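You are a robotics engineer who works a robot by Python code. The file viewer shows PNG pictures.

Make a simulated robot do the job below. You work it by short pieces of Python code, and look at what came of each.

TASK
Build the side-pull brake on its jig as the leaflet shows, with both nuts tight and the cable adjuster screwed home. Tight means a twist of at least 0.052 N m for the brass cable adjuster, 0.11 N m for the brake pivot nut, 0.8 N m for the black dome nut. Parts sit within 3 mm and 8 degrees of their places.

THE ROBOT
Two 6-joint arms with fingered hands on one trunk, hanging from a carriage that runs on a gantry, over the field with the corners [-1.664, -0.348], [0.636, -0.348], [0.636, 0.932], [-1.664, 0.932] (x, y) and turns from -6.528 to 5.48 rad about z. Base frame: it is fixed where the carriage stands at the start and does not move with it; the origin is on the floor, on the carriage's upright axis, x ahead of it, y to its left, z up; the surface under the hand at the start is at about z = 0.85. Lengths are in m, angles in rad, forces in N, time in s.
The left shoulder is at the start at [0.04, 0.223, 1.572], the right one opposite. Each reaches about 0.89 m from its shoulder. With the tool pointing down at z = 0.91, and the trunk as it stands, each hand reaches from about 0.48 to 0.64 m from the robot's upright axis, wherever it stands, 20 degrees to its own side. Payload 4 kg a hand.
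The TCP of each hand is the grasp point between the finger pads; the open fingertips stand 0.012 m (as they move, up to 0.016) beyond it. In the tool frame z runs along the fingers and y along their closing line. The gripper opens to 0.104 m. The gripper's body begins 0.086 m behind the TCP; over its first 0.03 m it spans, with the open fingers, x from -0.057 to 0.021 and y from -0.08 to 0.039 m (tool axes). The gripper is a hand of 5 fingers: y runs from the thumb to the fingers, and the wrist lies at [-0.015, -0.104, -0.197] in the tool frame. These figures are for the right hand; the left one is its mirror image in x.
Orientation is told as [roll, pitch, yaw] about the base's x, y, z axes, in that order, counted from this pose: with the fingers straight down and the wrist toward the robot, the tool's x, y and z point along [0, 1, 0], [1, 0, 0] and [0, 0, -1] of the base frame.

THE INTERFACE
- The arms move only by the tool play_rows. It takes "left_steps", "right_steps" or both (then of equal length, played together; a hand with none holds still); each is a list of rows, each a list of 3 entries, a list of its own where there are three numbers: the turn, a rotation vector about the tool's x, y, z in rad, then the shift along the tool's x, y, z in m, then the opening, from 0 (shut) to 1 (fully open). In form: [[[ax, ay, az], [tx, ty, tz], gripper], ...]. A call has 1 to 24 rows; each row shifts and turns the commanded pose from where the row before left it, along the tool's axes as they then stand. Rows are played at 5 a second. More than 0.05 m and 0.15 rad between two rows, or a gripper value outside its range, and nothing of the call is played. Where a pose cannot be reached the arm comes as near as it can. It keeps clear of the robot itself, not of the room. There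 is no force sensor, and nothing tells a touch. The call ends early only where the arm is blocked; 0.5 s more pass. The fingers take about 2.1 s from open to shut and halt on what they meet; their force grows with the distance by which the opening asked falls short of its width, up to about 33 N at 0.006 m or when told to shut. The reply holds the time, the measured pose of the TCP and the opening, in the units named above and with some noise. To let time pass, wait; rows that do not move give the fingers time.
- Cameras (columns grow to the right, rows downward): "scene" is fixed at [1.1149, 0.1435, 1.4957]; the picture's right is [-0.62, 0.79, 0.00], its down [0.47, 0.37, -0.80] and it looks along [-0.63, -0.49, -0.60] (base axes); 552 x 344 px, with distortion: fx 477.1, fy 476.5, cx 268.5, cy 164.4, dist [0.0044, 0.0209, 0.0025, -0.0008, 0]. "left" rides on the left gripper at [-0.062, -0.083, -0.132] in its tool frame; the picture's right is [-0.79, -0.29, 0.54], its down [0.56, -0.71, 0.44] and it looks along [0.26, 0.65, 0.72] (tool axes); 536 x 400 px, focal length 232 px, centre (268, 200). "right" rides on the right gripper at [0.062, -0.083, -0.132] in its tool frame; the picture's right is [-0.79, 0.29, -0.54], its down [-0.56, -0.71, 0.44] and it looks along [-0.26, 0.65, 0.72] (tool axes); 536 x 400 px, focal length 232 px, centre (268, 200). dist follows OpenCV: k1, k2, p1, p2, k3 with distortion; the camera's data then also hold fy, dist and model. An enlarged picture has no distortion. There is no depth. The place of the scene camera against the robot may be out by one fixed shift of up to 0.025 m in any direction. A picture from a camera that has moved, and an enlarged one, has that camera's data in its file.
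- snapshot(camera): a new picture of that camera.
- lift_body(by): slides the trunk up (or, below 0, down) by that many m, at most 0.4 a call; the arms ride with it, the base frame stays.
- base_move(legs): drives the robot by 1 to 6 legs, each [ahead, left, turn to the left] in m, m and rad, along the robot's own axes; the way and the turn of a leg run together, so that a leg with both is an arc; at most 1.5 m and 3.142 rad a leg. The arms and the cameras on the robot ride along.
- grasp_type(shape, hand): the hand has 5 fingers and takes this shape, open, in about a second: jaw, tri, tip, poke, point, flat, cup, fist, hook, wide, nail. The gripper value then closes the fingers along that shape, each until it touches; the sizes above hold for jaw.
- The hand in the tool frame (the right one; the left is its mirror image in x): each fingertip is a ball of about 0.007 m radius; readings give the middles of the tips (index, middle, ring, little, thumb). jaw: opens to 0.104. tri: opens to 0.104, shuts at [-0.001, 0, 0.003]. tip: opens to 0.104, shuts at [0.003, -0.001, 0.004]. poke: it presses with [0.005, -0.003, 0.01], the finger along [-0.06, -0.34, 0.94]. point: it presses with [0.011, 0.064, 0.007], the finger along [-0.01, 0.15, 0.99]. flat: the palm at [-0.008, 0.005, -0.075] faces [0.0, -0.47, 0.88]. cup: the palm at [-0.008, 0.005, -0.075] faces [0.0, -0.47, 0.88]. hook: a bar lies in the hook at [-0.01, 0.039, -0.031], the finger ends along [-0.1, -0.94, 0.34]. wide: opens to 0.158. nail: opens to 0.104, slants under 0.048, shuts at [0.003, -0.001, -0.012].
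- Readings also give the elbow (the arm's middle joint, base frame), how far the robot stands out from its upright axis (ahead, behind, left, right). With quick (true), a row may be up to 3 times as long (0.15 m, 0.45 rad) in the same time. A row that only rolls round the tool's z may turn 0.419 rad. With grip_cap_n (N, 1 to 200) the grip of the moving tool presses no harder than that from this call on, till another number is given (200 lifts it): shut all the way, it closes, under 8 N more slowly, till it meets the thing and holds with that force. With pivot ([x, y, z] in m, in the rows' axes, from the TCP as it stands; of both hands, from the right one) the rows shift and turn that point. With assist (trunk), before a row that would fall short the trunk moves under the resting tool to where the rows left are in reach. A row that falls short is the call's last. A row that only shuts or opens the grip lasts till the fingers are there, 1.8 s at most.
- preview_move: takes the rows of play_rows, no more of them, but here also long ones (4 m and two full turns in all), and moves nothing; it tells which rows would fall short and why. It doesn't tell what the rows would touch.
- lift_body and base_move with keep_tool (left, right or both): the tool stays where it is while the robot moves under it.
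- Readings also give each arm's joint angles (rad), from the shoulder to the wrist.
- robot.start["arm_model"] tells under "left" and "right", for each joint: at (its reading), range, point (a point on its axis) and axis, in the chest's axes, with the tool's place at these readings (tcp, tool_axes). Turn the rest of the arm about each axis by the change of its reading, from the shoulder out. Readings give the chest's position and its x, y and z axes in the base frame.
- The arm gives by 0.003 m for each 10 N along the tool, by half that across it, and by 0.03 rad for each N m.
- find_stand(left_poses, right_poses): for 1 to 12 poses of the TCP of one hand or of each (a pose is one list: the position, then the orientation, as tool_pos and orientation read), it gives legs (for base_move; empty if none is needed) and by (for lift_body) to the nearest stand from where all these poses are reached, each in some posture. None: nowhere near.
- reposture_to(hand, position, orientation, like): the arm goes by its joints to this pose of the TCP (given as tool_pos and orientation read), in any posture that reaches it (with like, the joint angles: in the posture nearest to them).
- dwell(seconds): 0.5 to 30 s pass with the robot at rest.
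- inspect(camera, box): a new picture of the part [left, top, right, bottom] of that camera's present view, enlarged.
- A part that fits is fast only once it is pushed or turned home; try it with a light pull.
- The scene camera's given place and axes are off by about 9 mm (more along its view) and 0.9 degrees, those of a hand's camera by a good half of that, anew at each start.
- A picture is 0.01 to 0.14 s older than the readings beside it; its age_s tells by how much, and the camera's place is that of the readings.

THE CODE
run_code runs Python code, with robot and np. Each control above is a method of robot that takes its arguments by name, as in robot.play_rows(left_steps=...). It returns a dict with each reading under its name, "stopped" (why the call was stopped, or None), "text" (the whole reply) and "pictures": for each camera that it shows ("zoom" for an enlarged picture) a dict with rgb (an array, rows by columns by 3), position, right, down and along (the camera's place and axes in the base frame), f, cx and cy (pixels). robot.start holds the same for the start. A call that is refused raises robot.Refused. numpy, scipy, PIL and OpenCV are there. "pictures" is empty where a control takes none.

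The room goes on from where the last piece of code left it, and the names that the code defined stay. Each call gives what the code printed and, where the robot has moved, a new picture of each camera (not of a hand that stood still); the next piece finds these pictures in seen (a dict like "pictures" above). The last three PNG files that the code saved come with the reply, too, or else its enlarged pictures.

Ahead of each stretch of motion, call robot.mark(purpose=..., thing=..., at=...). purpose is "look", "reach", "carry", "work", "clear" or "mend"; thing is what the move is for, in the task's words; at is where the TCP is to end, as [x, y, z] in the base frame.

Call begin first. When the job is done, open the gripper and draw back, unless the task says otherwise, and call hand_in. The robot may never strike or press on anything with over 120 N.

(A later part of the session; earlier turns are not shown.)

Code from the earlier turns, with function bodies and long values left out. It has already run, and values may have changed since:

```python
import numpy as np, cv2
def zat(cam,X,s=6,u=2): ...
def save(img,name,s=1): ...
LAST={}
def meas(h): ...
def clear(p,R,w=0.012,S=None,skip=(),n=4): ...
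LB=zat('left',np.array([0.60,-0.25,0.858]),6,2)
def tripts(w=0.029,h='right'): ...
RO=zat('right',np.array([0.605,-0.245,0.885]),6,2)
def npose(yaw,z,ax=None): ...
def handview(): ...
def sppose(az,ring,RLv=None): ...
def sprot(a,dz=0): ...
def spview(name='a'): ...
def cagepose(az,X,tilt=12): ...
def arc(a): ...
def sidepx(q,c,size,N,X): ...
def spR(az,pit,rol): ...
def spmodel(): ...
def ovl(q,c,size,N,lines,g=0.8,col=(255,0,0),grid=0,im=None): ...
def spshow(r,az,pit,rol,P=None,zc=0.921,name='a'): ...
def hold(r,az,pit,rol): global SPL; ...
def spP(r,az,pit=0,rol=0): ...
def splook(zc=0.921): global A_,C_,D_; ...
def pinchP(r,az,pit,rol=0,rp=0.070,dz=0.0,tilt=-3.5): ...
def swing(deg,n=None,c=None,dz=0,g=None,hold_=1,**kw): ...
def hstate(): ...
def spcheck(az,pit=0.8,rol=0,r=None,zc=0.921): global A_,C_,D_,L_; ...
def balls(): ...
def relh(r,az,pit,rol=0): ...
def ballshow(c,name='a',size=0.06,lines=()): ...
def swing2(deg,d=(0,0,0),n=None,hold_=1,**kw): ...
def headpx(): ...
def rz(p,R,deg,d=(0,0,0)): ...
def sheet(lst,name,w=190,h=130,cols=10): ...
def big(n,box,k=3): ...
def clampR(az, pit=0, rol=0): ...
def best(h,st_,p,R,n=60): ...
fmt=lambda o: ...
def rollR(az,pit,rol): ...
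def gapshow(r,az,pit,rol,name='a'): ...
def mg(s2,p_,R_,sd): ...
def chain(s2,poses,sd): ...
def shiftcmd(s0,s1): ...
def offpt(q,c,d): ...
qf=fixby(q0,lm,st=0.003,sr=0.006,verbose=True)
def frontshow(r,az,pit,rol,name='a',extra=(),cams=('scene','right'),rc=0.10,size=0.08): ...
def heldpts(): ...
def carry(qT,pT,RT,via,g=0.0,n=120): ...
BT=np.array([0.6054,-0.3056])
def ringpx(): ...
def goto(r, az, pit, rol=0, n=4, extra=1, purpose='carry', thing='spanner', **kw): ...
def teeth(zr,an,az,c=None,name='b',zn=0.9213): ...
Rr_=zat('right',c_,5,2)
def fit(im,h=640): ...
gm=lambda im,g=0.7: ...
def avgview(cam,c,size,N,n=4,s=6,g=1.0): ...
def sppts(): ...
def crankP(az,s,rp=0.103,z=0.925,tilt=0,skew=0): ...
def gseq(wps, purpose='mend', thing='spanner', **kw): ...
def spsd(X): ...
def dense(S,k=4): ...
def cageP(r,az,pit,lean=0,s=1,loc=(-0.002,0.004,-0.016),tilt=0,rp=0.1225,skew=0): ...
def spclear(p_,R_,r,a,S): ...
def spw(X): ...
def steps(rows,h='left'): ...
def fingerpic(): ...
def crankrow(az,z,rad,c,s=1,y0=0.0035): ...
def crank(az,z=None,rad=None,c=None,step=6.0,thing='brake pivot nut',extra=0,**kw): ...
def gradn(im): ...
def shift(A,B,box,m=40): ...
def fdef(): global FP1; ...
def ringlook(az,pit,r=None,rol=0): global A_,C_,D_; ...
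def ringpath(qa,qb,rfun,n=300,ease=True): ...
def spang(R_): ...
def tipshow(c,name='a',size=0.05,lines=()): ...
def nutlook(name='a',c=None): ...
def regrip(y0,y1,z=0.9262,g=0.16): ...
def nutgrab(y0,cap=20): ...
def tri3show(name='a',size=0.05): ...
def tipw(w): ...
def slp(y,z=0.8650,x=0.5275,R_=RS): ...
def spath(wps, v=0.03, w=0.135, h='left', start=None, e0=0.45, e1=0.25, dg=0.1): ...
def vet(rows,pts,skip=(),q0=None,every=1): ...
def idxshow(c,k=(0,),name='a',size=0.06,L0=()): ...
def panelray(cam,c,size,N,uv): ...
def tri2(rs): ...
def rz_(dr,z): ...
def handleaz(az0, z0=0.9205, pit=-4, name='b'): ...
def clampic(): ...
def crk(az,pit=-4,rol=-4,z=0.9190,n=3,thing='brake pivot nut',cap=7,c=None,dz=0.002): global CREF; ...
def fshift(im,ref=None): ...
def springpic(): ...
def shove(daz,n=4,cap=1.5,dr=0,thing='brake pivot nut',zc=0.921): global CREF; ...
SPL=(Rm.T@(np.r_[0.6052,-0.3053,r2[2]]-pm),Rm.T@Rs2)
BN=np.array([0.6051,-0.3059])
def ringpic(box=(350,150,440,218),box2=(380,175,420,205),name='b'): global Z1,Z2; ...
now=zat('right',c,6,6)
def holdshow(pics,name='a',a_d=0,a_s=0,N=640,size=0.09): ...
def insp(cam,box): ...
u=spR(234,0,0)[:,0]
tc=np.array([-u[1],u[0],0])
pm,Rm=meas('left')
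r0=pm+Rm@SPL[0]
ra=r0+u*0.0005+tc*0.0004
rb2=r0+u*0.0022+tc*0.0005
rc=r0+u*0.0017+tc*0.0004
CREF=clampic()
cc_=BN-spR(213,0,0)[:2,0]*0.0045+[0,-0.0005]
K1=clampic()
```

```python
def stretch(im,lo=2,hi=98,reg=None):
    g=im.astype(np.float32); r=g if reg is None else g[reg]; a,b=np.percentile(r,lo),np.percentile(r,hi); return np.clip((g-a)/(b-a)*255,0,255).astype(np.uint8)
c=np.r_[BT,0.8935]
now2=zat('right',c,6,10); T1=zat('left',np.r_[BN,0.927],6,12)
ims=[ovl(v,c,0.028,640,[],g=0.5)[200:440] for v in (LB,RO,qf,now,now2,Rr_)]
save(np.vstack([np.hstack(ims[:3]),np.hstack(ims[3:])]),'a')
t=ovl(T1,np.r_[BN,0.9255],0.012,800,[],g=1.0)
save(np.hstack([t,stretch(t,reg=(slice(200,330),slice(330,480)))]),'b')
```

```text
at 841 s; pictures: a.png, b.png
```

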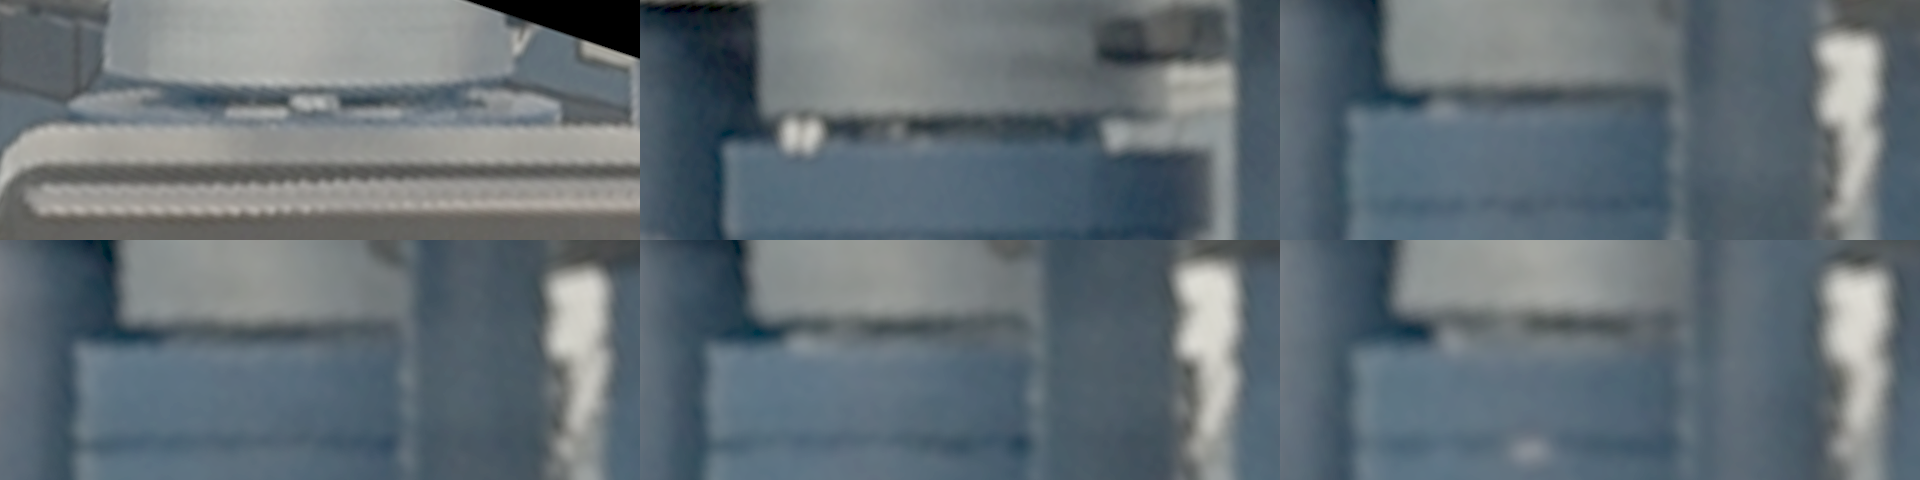

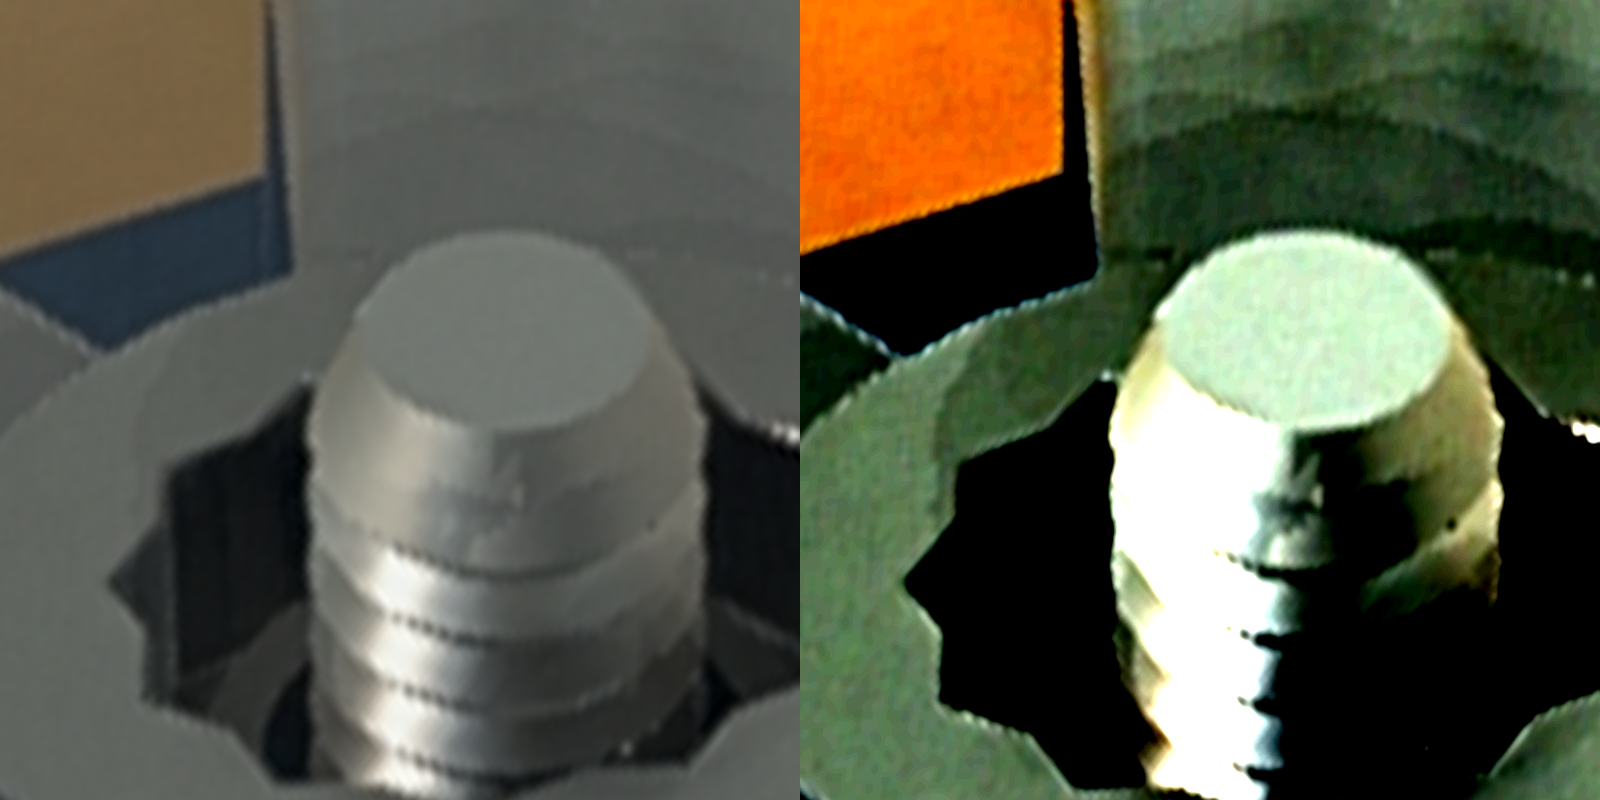

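```python
CREF=K1
cc_=BN-spR(195,0,0)[:2,0]*0.0022+[0,-0.0005]
crk(195,pit=-3,rol=0.5,z=0.9195,n=5,cap=1,c=cc_,dz=0.002)
K2=clampic(); print(fshift(K2))
T2=zat('left',np.r_[BN,0.927],6,12); now3=zat('right',np.r_[BT,0.8935],6,10)
def hp(t,s=25,k=6): 
    g=cv2.cvtColor(t,cv2.COLOR_RGB2GRAY).astype(np.float32); g=cv2.GaussianBlur(g,(0,0),2); d=g-cv2.GaussianBlur(g,(0,0),s); return np.repeat(np.clip(128+d*k,0,255).astype(np.uint8)[...,None],3,2)
ts=[ovl(T,np.r_[BN,0.9255],0.011,600,[],g=0.8) for T in (T1,T2)]
ims=[ovl(v,np.r_[BT,0.8935],0.028,600,[],g=0.5)[200:400] for v in (now2,now3)]
save(np.vstack([np.hstack(ts),np.hstack([hp(t,10,10) for t in ts]),np.hstack(ims)]),'c')
```

```text
left t=842.2 pos [ 0.5064 -0.3318  0.9227] rpy [-23.8  79.8  99.7] w 0.0 err mm [3.3 2.2 1.5] deg [-0.25 -0.02  0.03] q [-0.04 -0.11  1.33 -0.86 -0.9  -2.  ] zc 1.4736
pred [ 0.6078 -0.3067  0.918 ] 194.8 -3.2 0.5
arm lag rad/tan/z [-3.7 -1.3  1.5] [[-0.0063, 0.0043, 0.0046], [0.0098, 0.003, 0.0048], [-0.0005, -0.0106, 0.004]]
[[-0.1, 0.1], [2.3, -0.4], [0.0, -0.0], [-0.1, 4.8]]
at 842 s; pictures: scene, left, a.png, b.png, c.png
```

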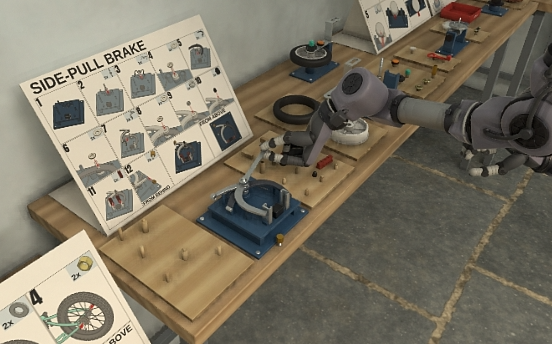

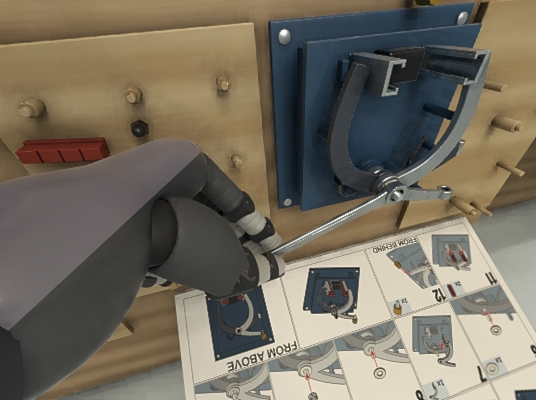

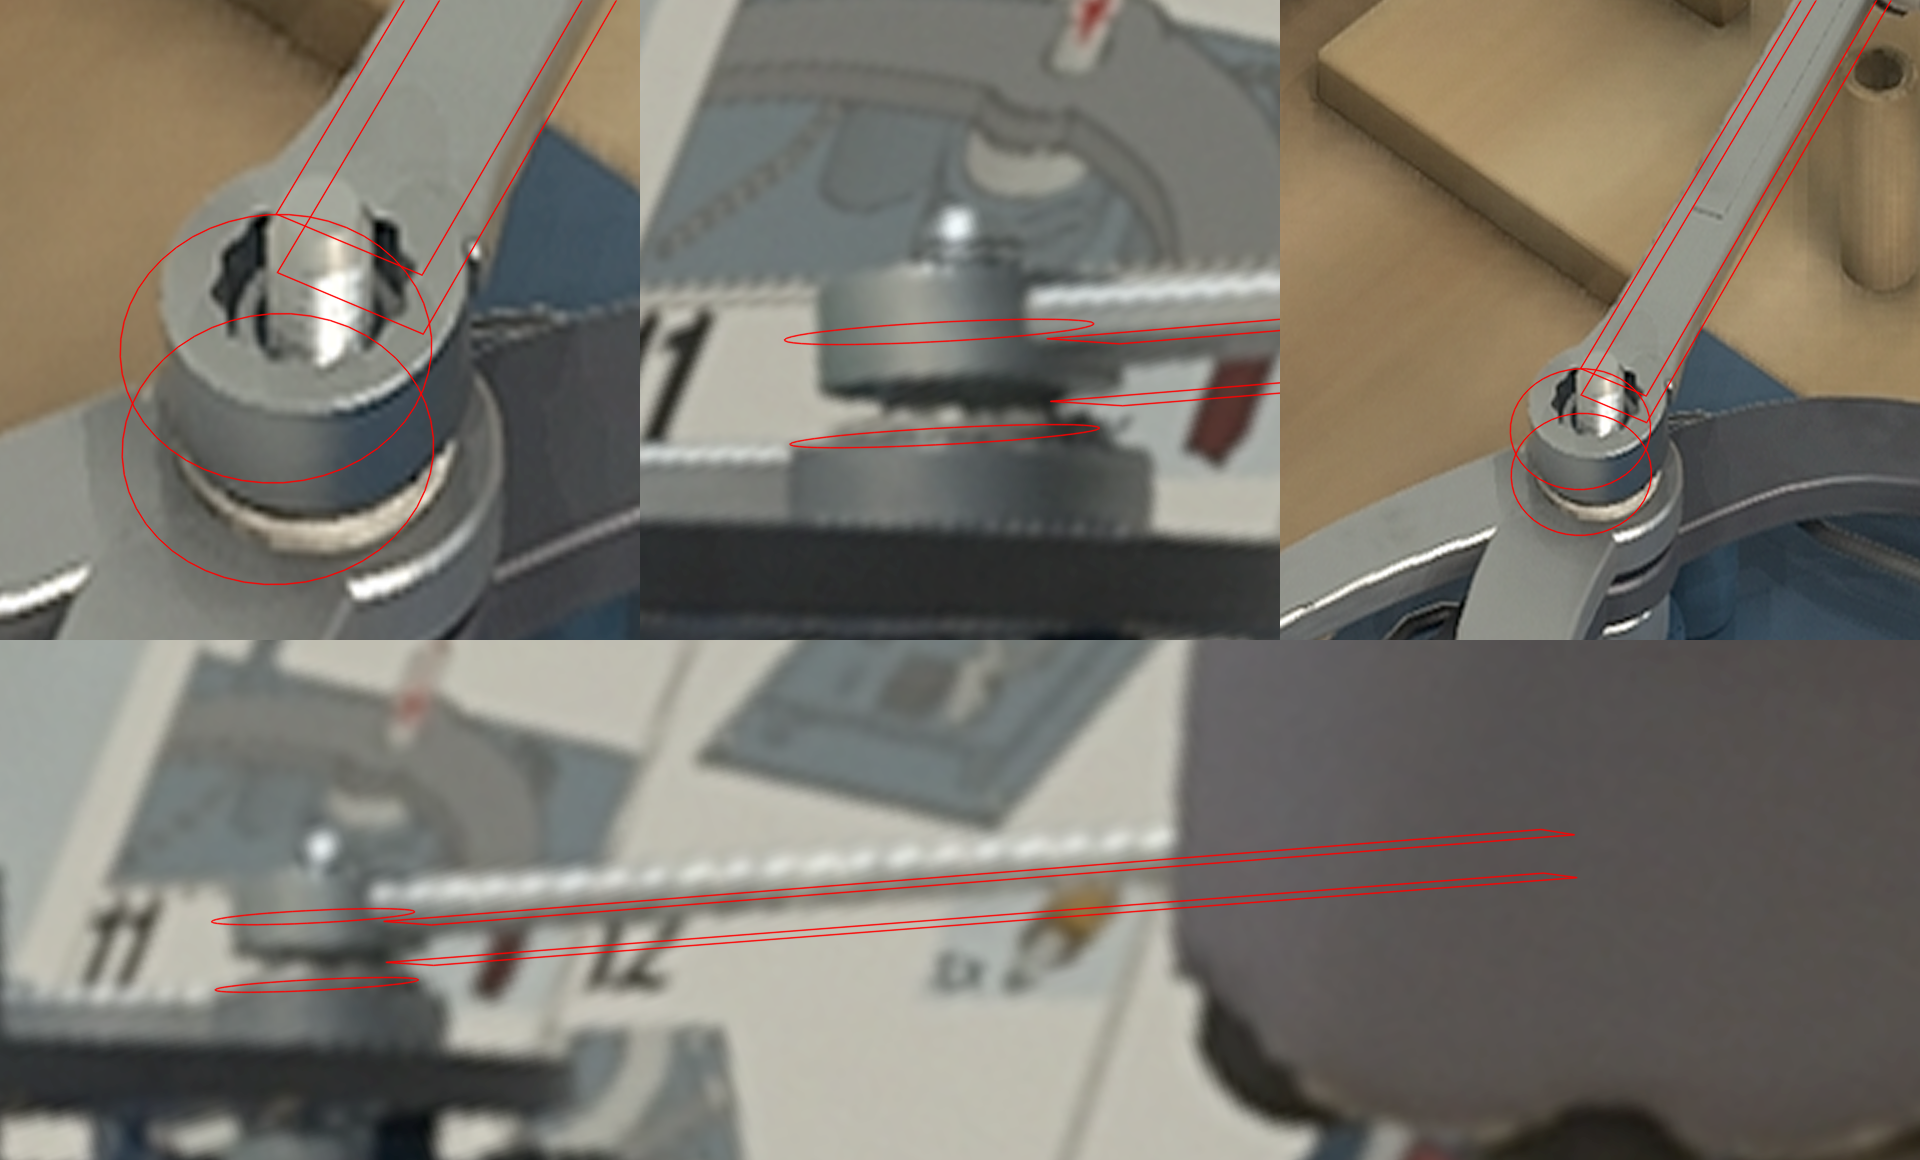

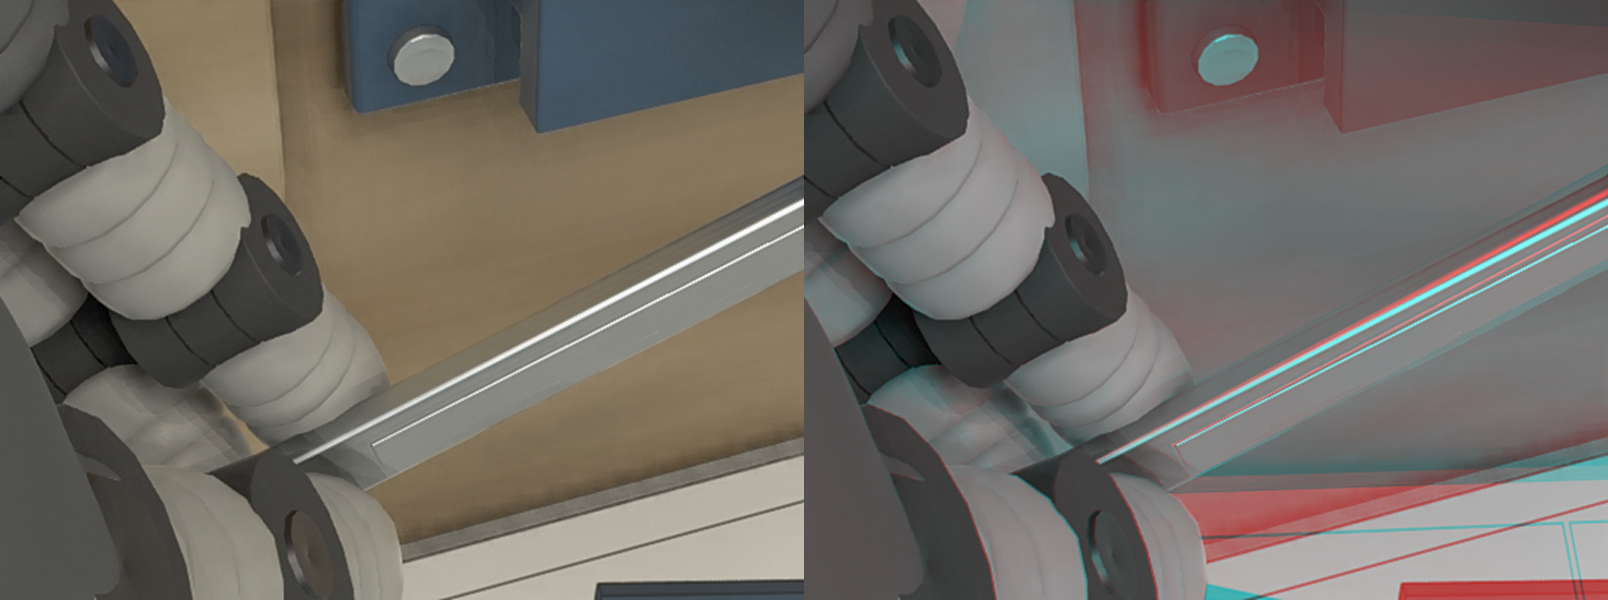

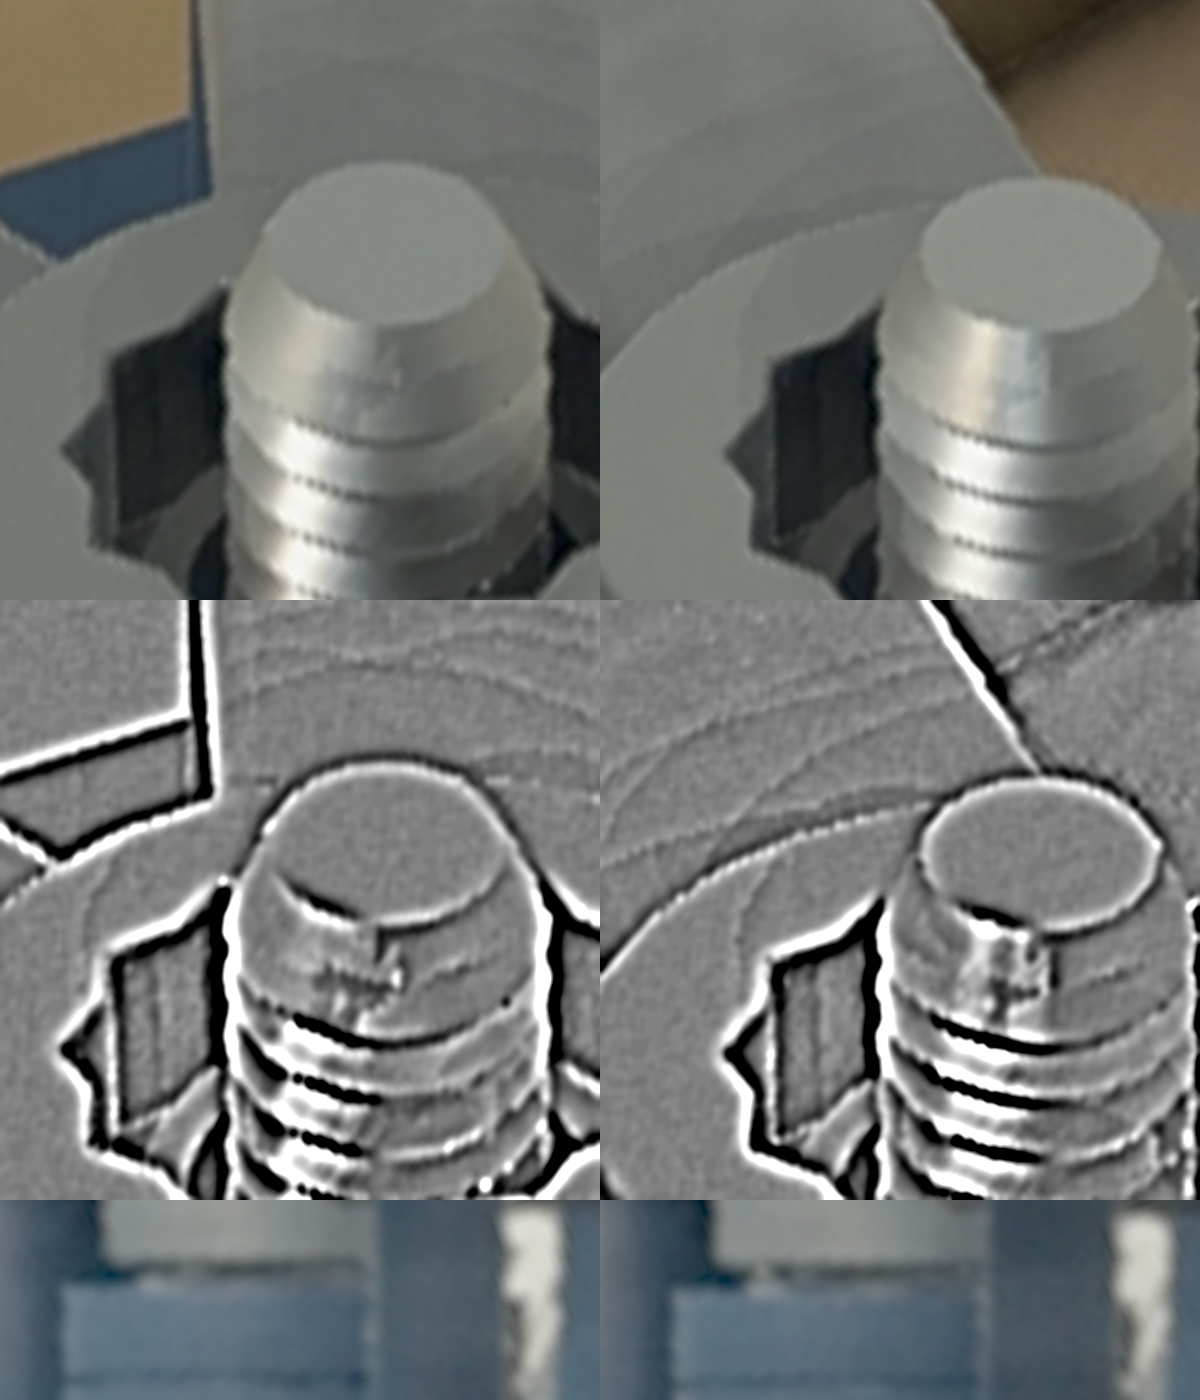

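```python
CREF=K2
cc_=BN-spR(180,0,0)[:2,0]*0.0085+[0,-0.0005]
crk(180,pit=-2.5,rol=0.5,z=0.9195,n=6,cap=1,c=cc_,dz=0.002)
K3=clampic(); print(fshift(K3))
save(np.hstack([K2[300:,200:],K3[300:,200:]]).repeat(1,0),'c')
```

```text
left t=844.0 pos [ 0.5079 -0.3023  0.9237] rpy [-28.   79.6  81. ] w 0.0 err mm [2.4 3.7 2.2] deg [-0.09 -0.06  0.23] q [-0.21 -0.07  1.52 -0.7  -0.75 -2.3 ] zc 1.4736
pred [ 0.6123 -0.3036  0.9204] 180.2 -2.4 0.3
arm lag rad/tan/z [-2.4 -3.7  2.2] [[-0.0063, 0.0043, 0.0046], [0.0097, 0.0024, 0.0035], [-0.0005, -0.0106, 0.004]]
[[-0.2, 0.1], [-1.0, 1.1], [0.1, 0.1], [-0.0, 6.5]]
at 844 s; pictures: scene, left, a.png, b.png, c.png
```

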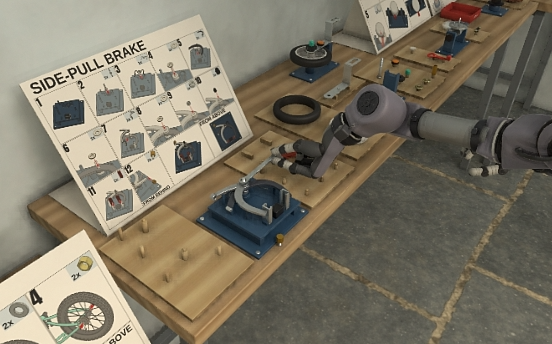

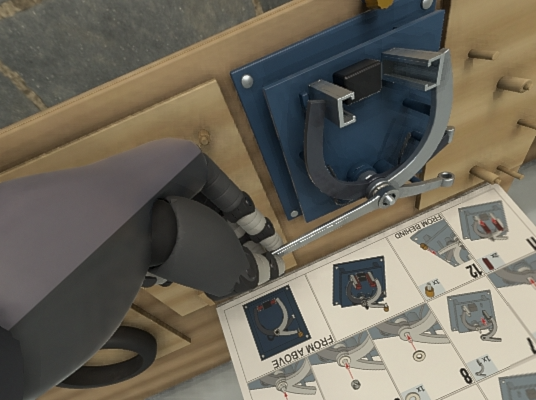

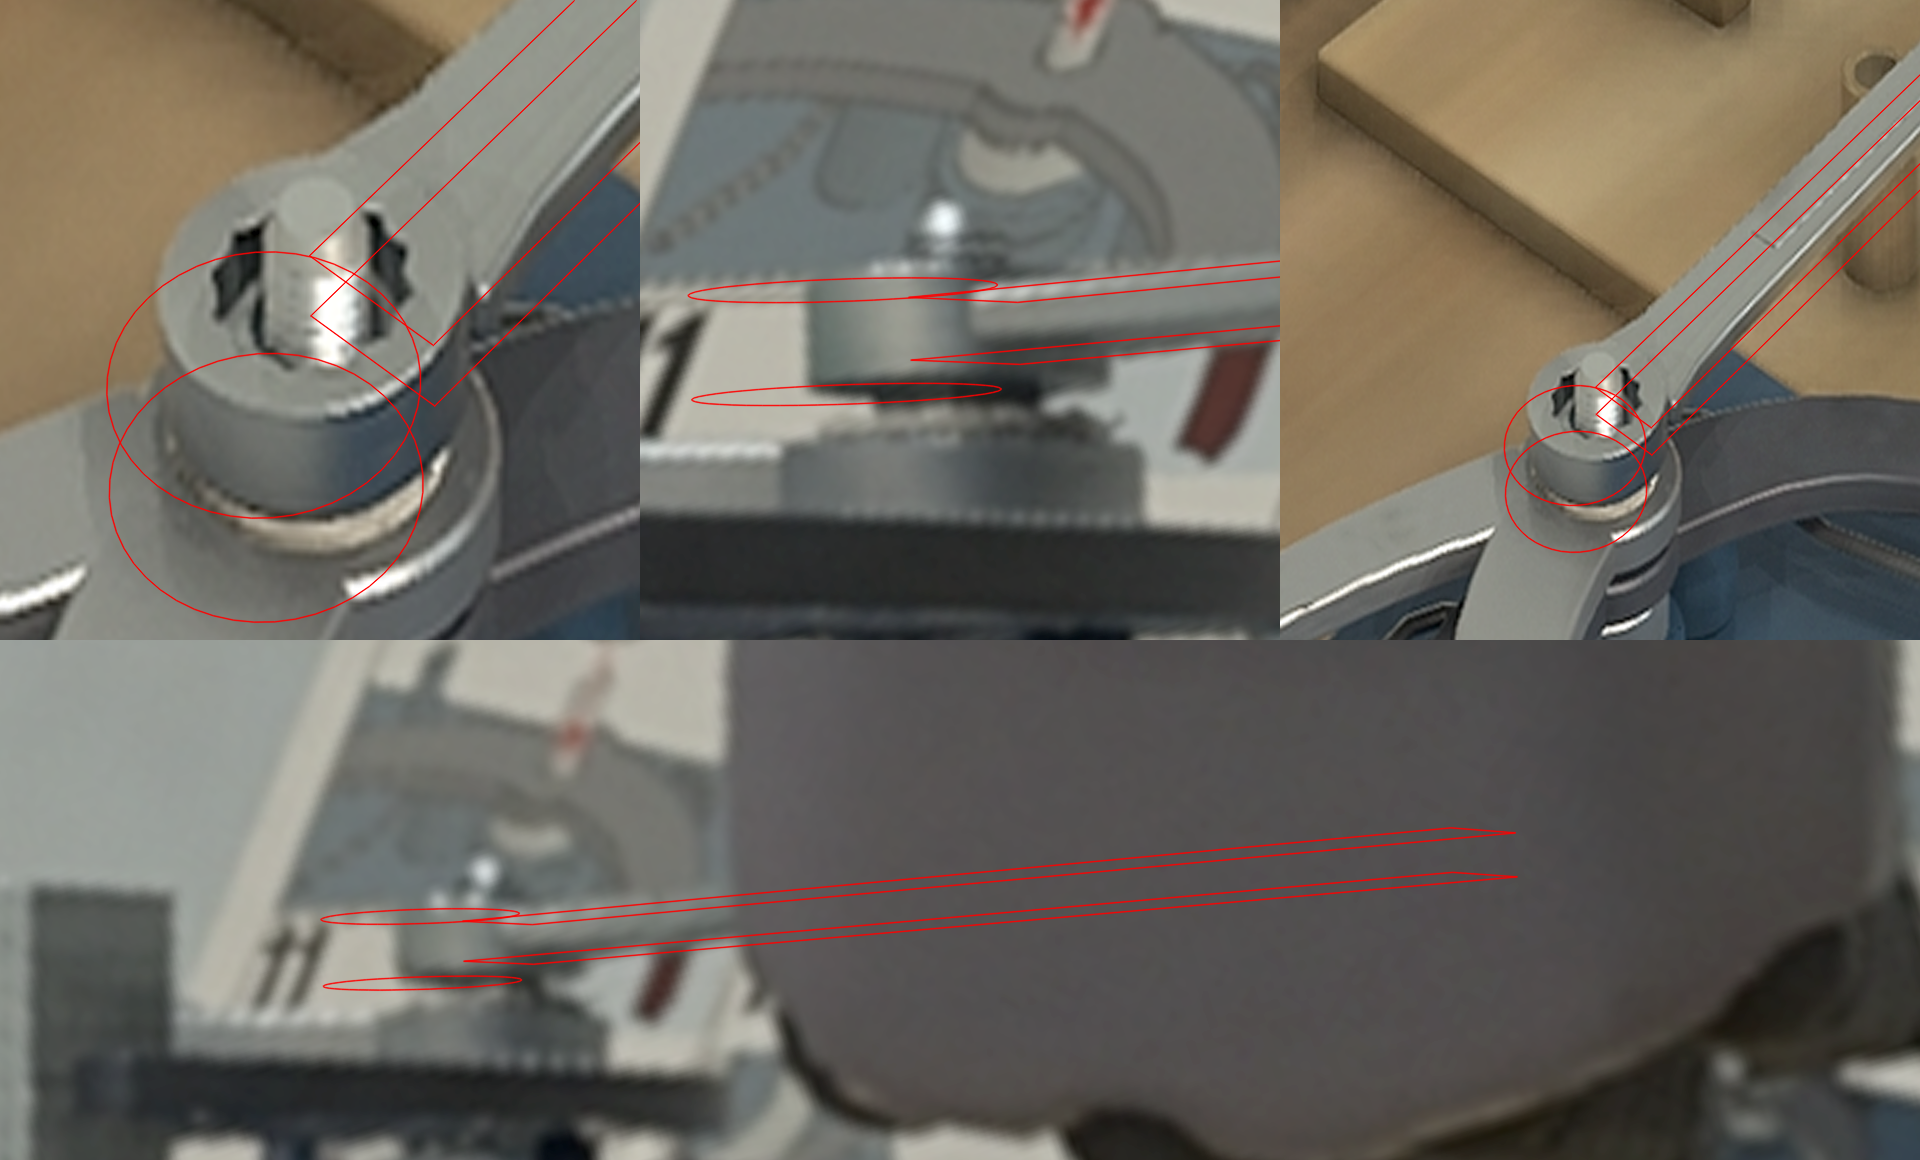

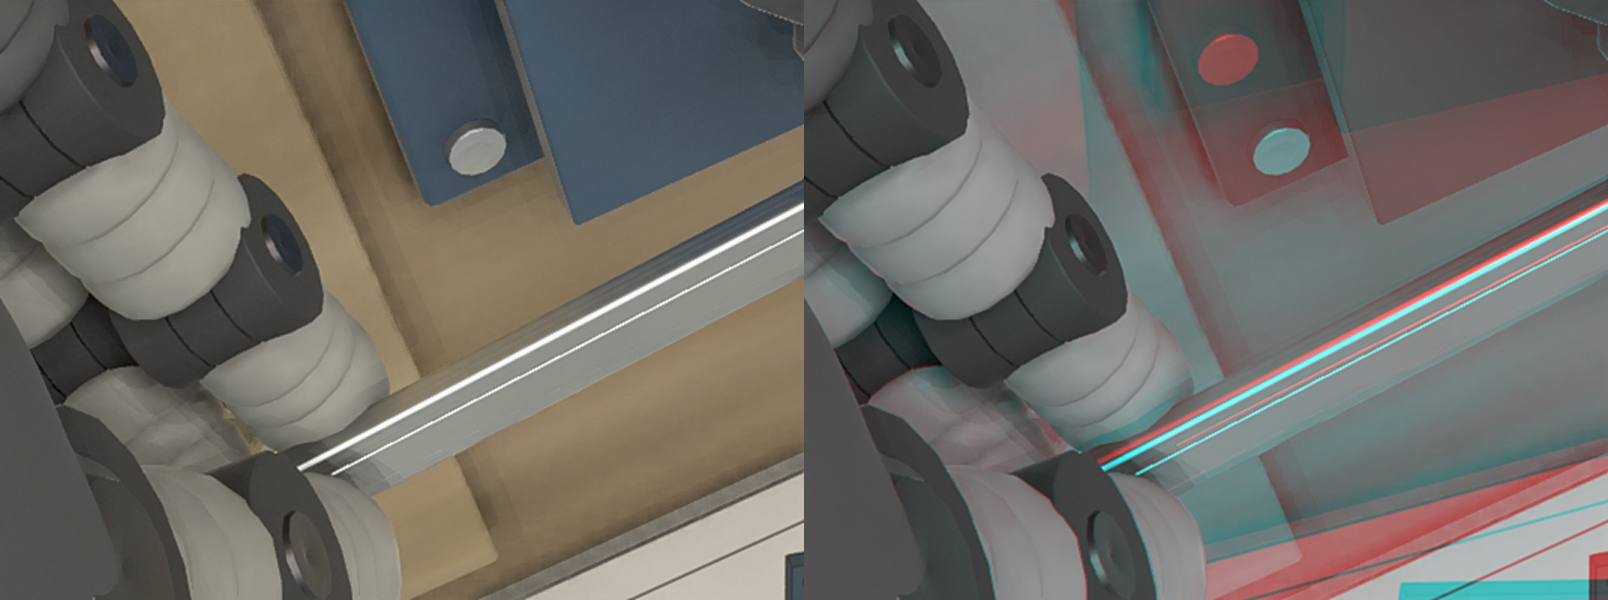

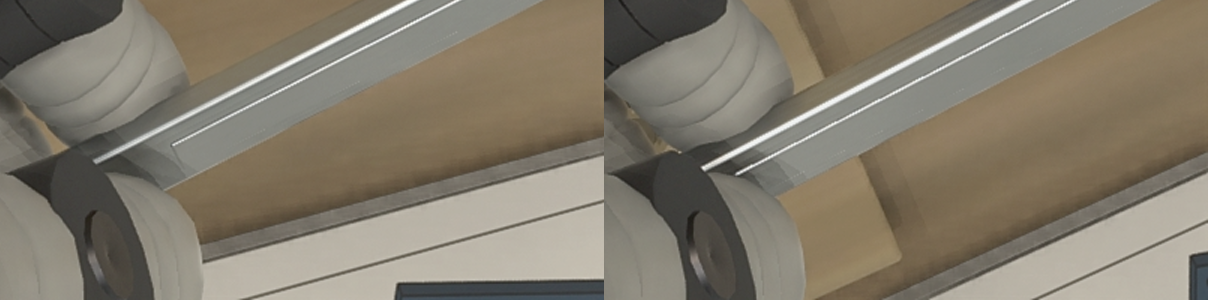

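```python
pm,Rm=meas('left'); cl_=pm+Rm@np.array([0.0,-0.003,0.002]); rr=np.array([0.6060,-0.3057,0.9205]); d=cl_-rr
a0=spang(Rm); azr=np.degrees(np.arctan2(d[1],d[0]))%360; print(a0,azr,np.linalg.norm(d),np.degrees(-np.arcsin(d[2]/np.linalg.norm(d))))
hold(rr,azr,a0[1],a0[2])
c=np.array([0.6050,-0.3059]); ur=spR(azr,0,0)[:2,0]
W=[(np.r_[c,0.922],azr+1.5,-0.5,0.5,2),(np.r_[c+ur*0.0005,0.928],azr+2,2.5,0.5,2),(np.r_[c-ur*0.0005,0.934],azr+2,4.5,0.5,2),(np.r_[c,0.944],azr+2,5,0,2),(np.r_[c,0.944],azr+2,5,0,1)]
gseq(W,purpose='clear',thing='brake pivot nut',grip_cap_n=8)
splook(zc=0.930)
```

```text
[180.2  -2.4   0.3] 179.39118079662057 0.09773743362654563 -3.441623949478317
left t=846.3 pos [ 0.5084 -0.306   0.9337] rpy [-59.   76.4  52.6] w 0.0 err mm [3.1 3.7 1.7] deg [-0.13  0.25  0.21] q [-0.18 -0.1   1.46 -0.89 -0.8  -2.22] zc 1.4736
pred [ 0.6062 -0.306   0.9426] 181.4 4.7 0.0
at 846 s; pictures: scene, left, a.png
```

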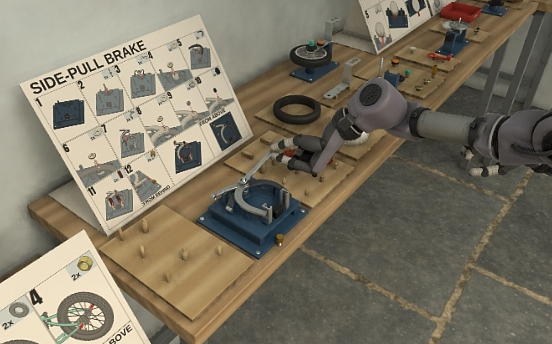

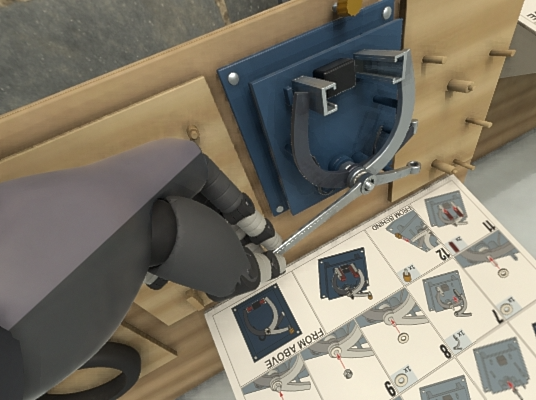

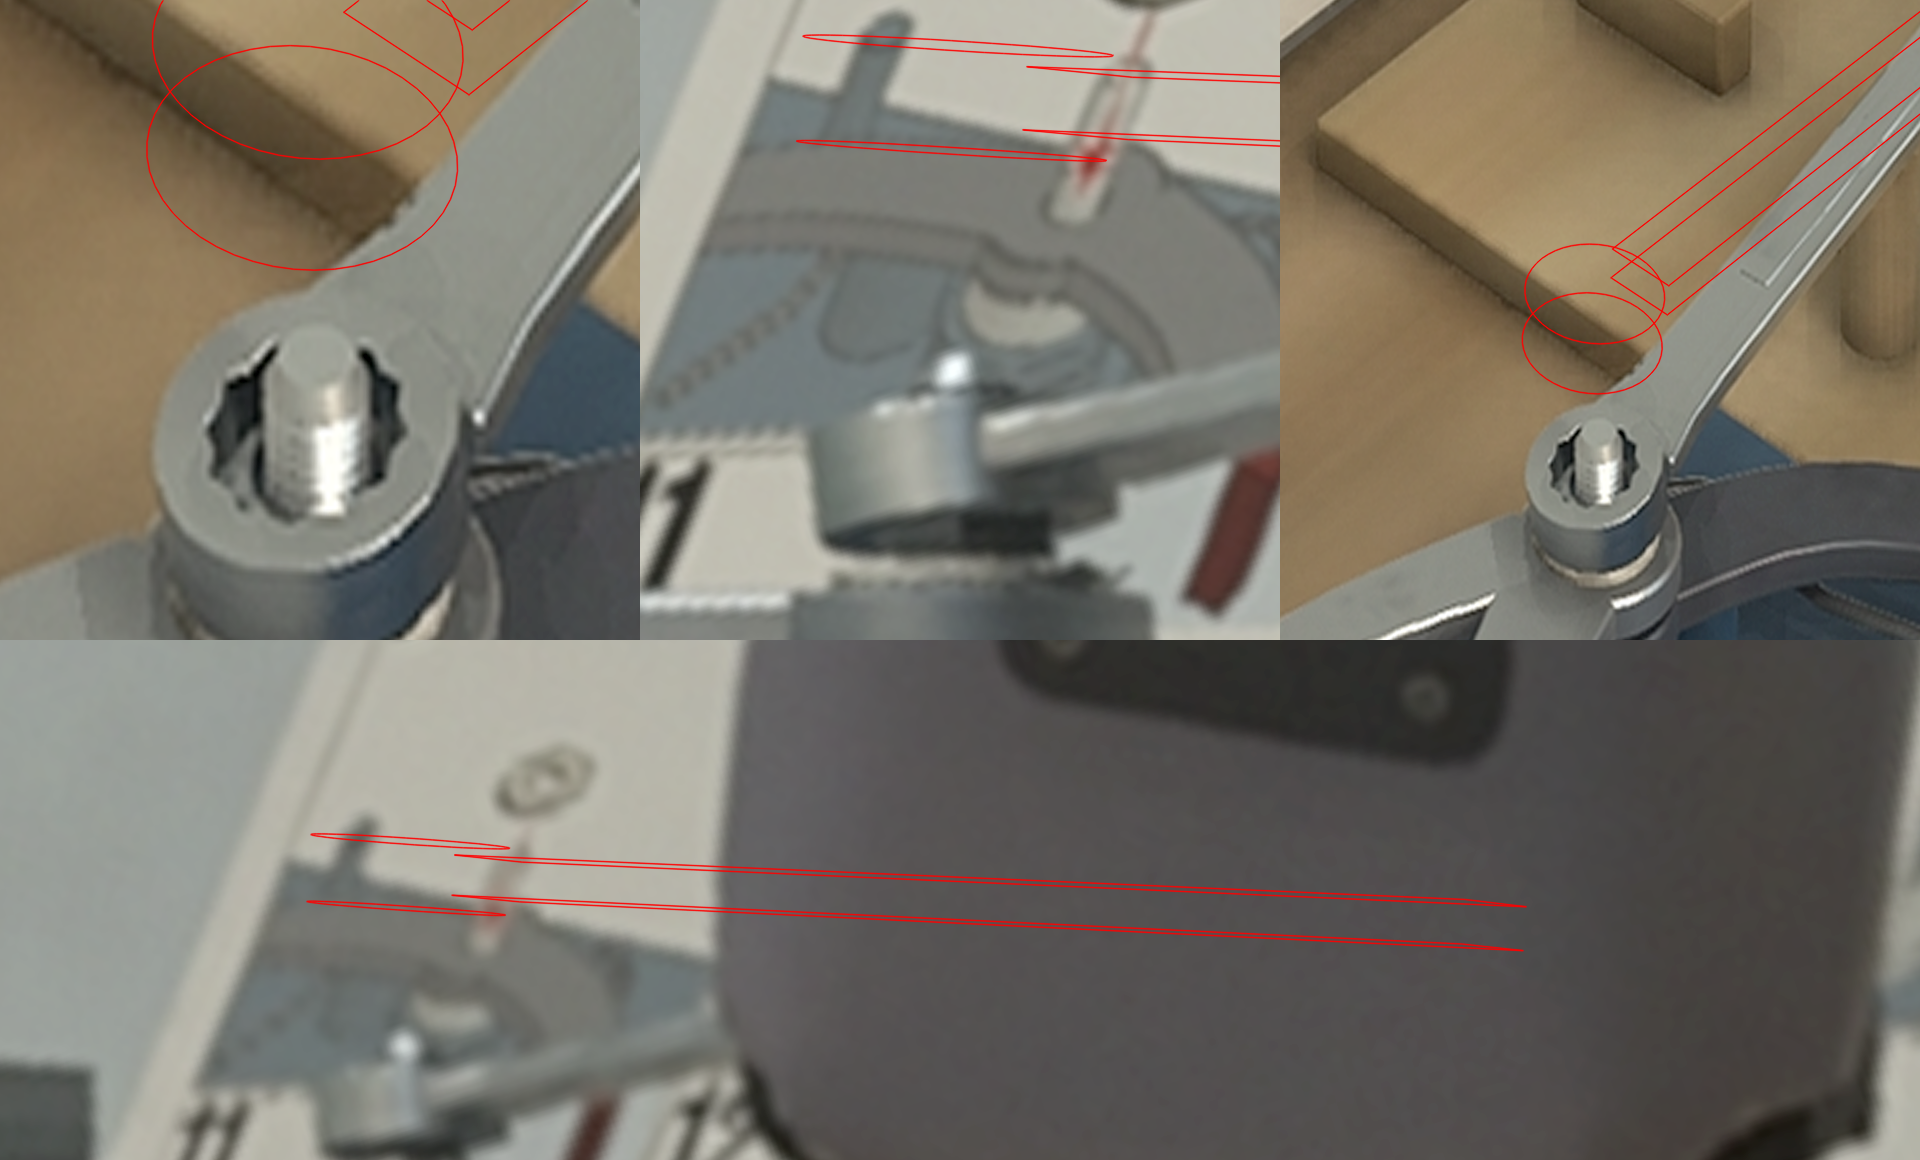

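```python
az0=181.4; c=np.array([0.6053,-0.3059]); ur=spR(az0,0,0)[:2,0]
p_,R_=spP(np.r_[c,0.9375],az0,8,0); print(clear(p_,R_,S=tripts(0.003,'left'),skip=('spanner',),n=2))
W=[(np.r_[c,0.9365],az0,7.5,0,2),(np.r_[c+ur*0.001,0.9370],az0+2,8,0,2),(np.r_[c-ur*0.0005,0.9385],az0+0.5,8,0,2),(np.r_[c+ur*0.0005,0.940],az0+2,8,0,2),(np.r_[c,0.941],az0+1,8,0,1),(np.r_[c,0.941],az0+1,8,0,1)]
gseq(W,purpose='clear',thing='brake pivot nut',grip_cap_n=10)
splook(zc=0.930)
```

```text
[(14.1, 'peg2', 38), (16.4, 'peg4', 19)]
left t=848.6 pos [ 0.5086 -0.3074  0.9267] rpy [-68.9  73.9  44.1] w 0.0 err mm [3.4 3.9 2.1] deg [-0.11  0.03  0.29] q [-0.15 -0.1   1.38 -1.   -0.81 -2.14] zc 1.4736
pred [ 0.6057 -0.3056  0.9416] 182.5 8.2 -0.0
at 849 s; pictures: scene, left, a.png
```

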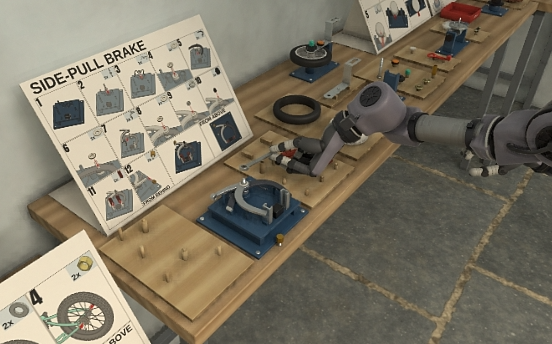

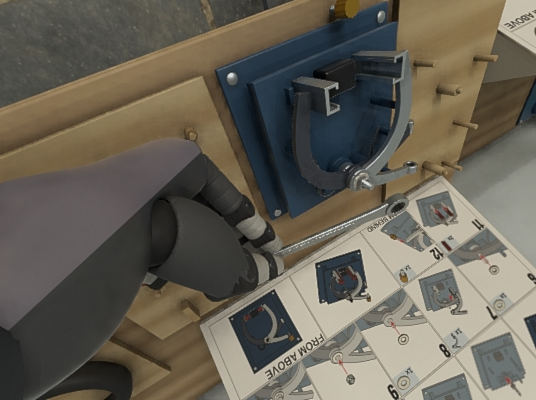

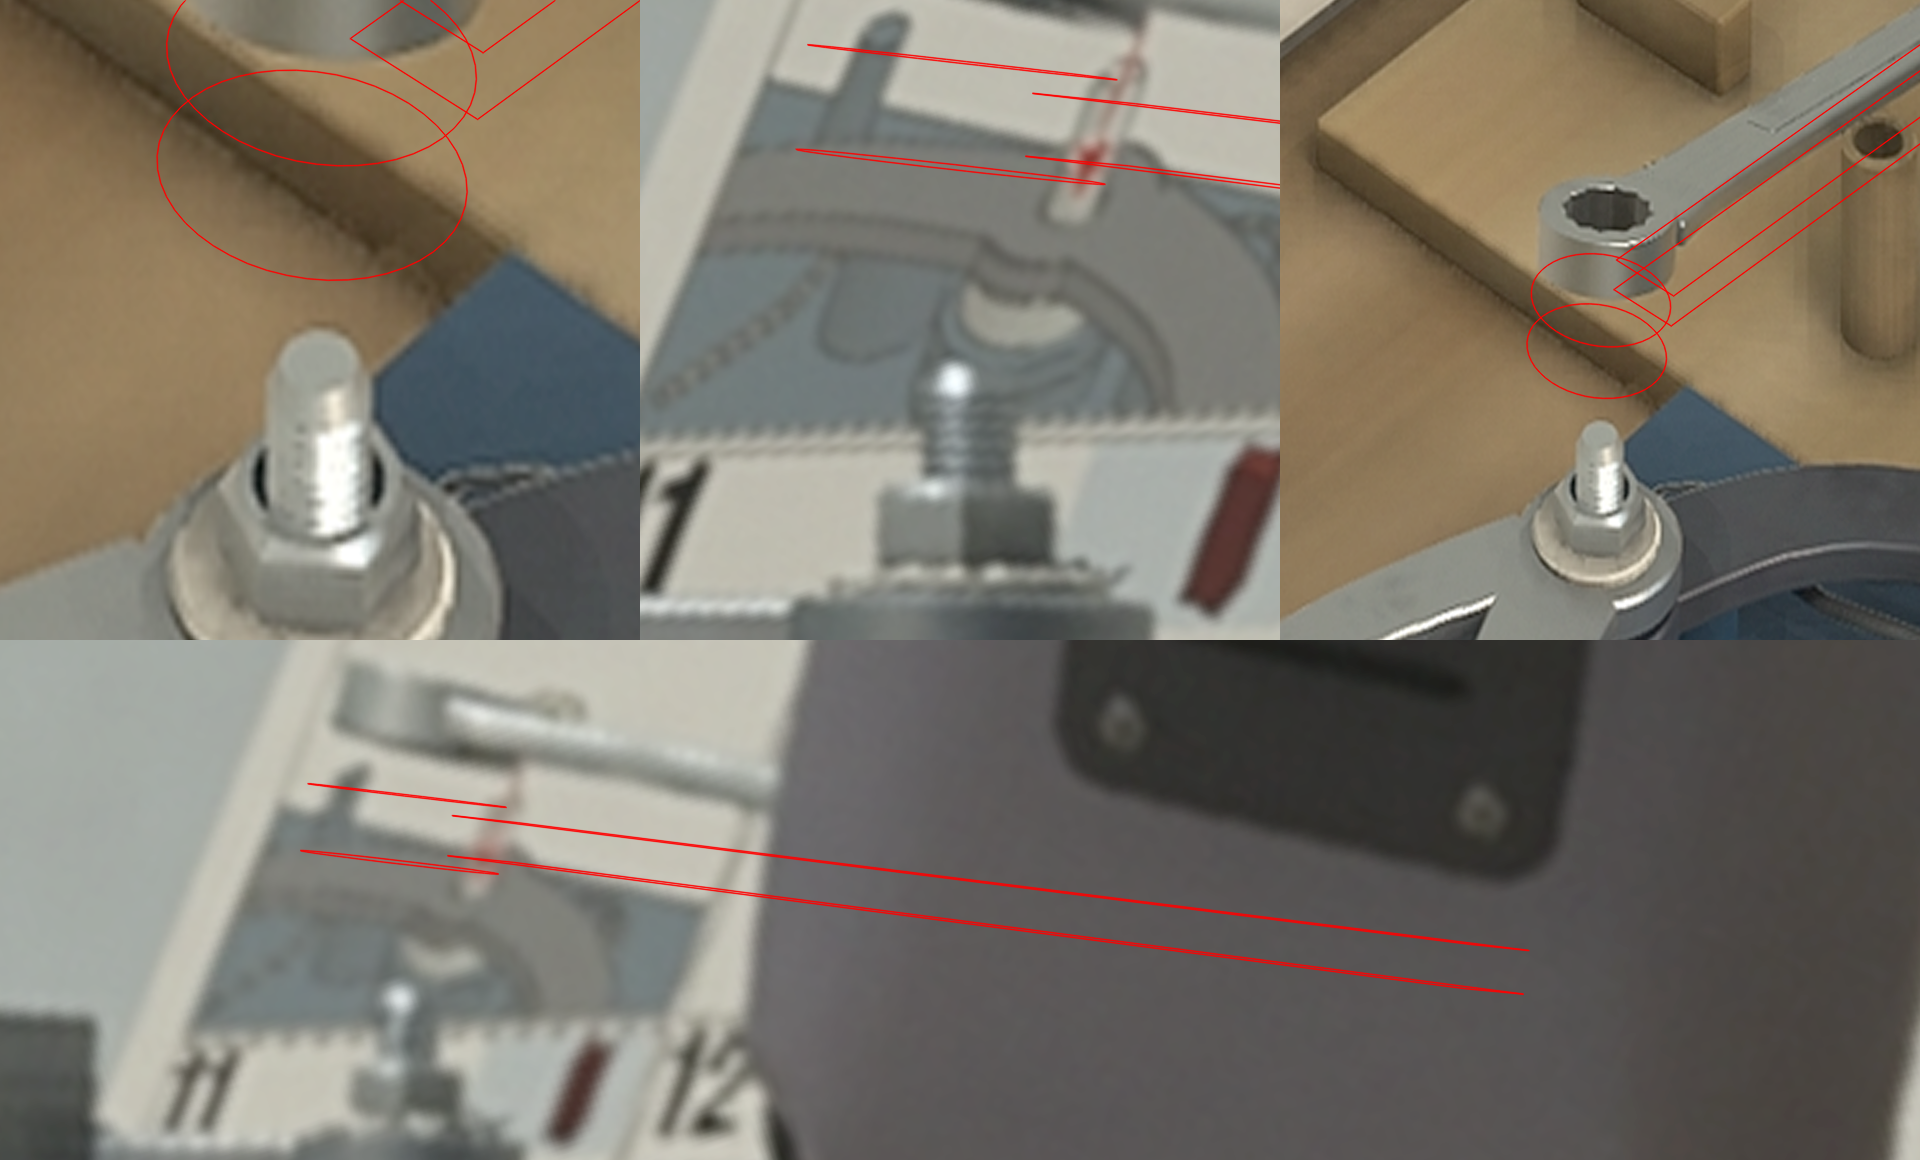

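```python
pm,Rm=meas('left'); r_=pm+Rm@SPL[0]+[0,0,0.010]; a_=spang(Rm); cl_=pm+Rm@np.array([0.0,-0.003,0.003])
def rfit(r,rol):
    d=cl_-r; return r,np.degrees(np.arctan2(d[1],d[0]))%360,np.degrees(-np.arcsin(d[2]/np.linalg.norm(d))),rol
g_=rfit(r_+[-0.001,0.0,0],0); print(g_)
frontshow(*g_,name='a',rc=0.0,size=0.04,cams=('scene','right','left'))
frontshow(*g_,name='b',rc=0.07,size=0.09,cams=('scene','left'),extra=balls())
print([LAST['left_fingertips'][i] for i in (0,1,4)])
```

```text
(array([ 0.6047, -0.3056,  0.9516]), np.float64(183.07129819190342), np.float64(13.141340278912729), 0)
[[-0.0064, 0.0021, 0.0049], [0.0096, 0.0023, 0.0044], [-0.0011, -0.0108, 0.0037]]
at 849 s; pictures: a.png, b.png
```

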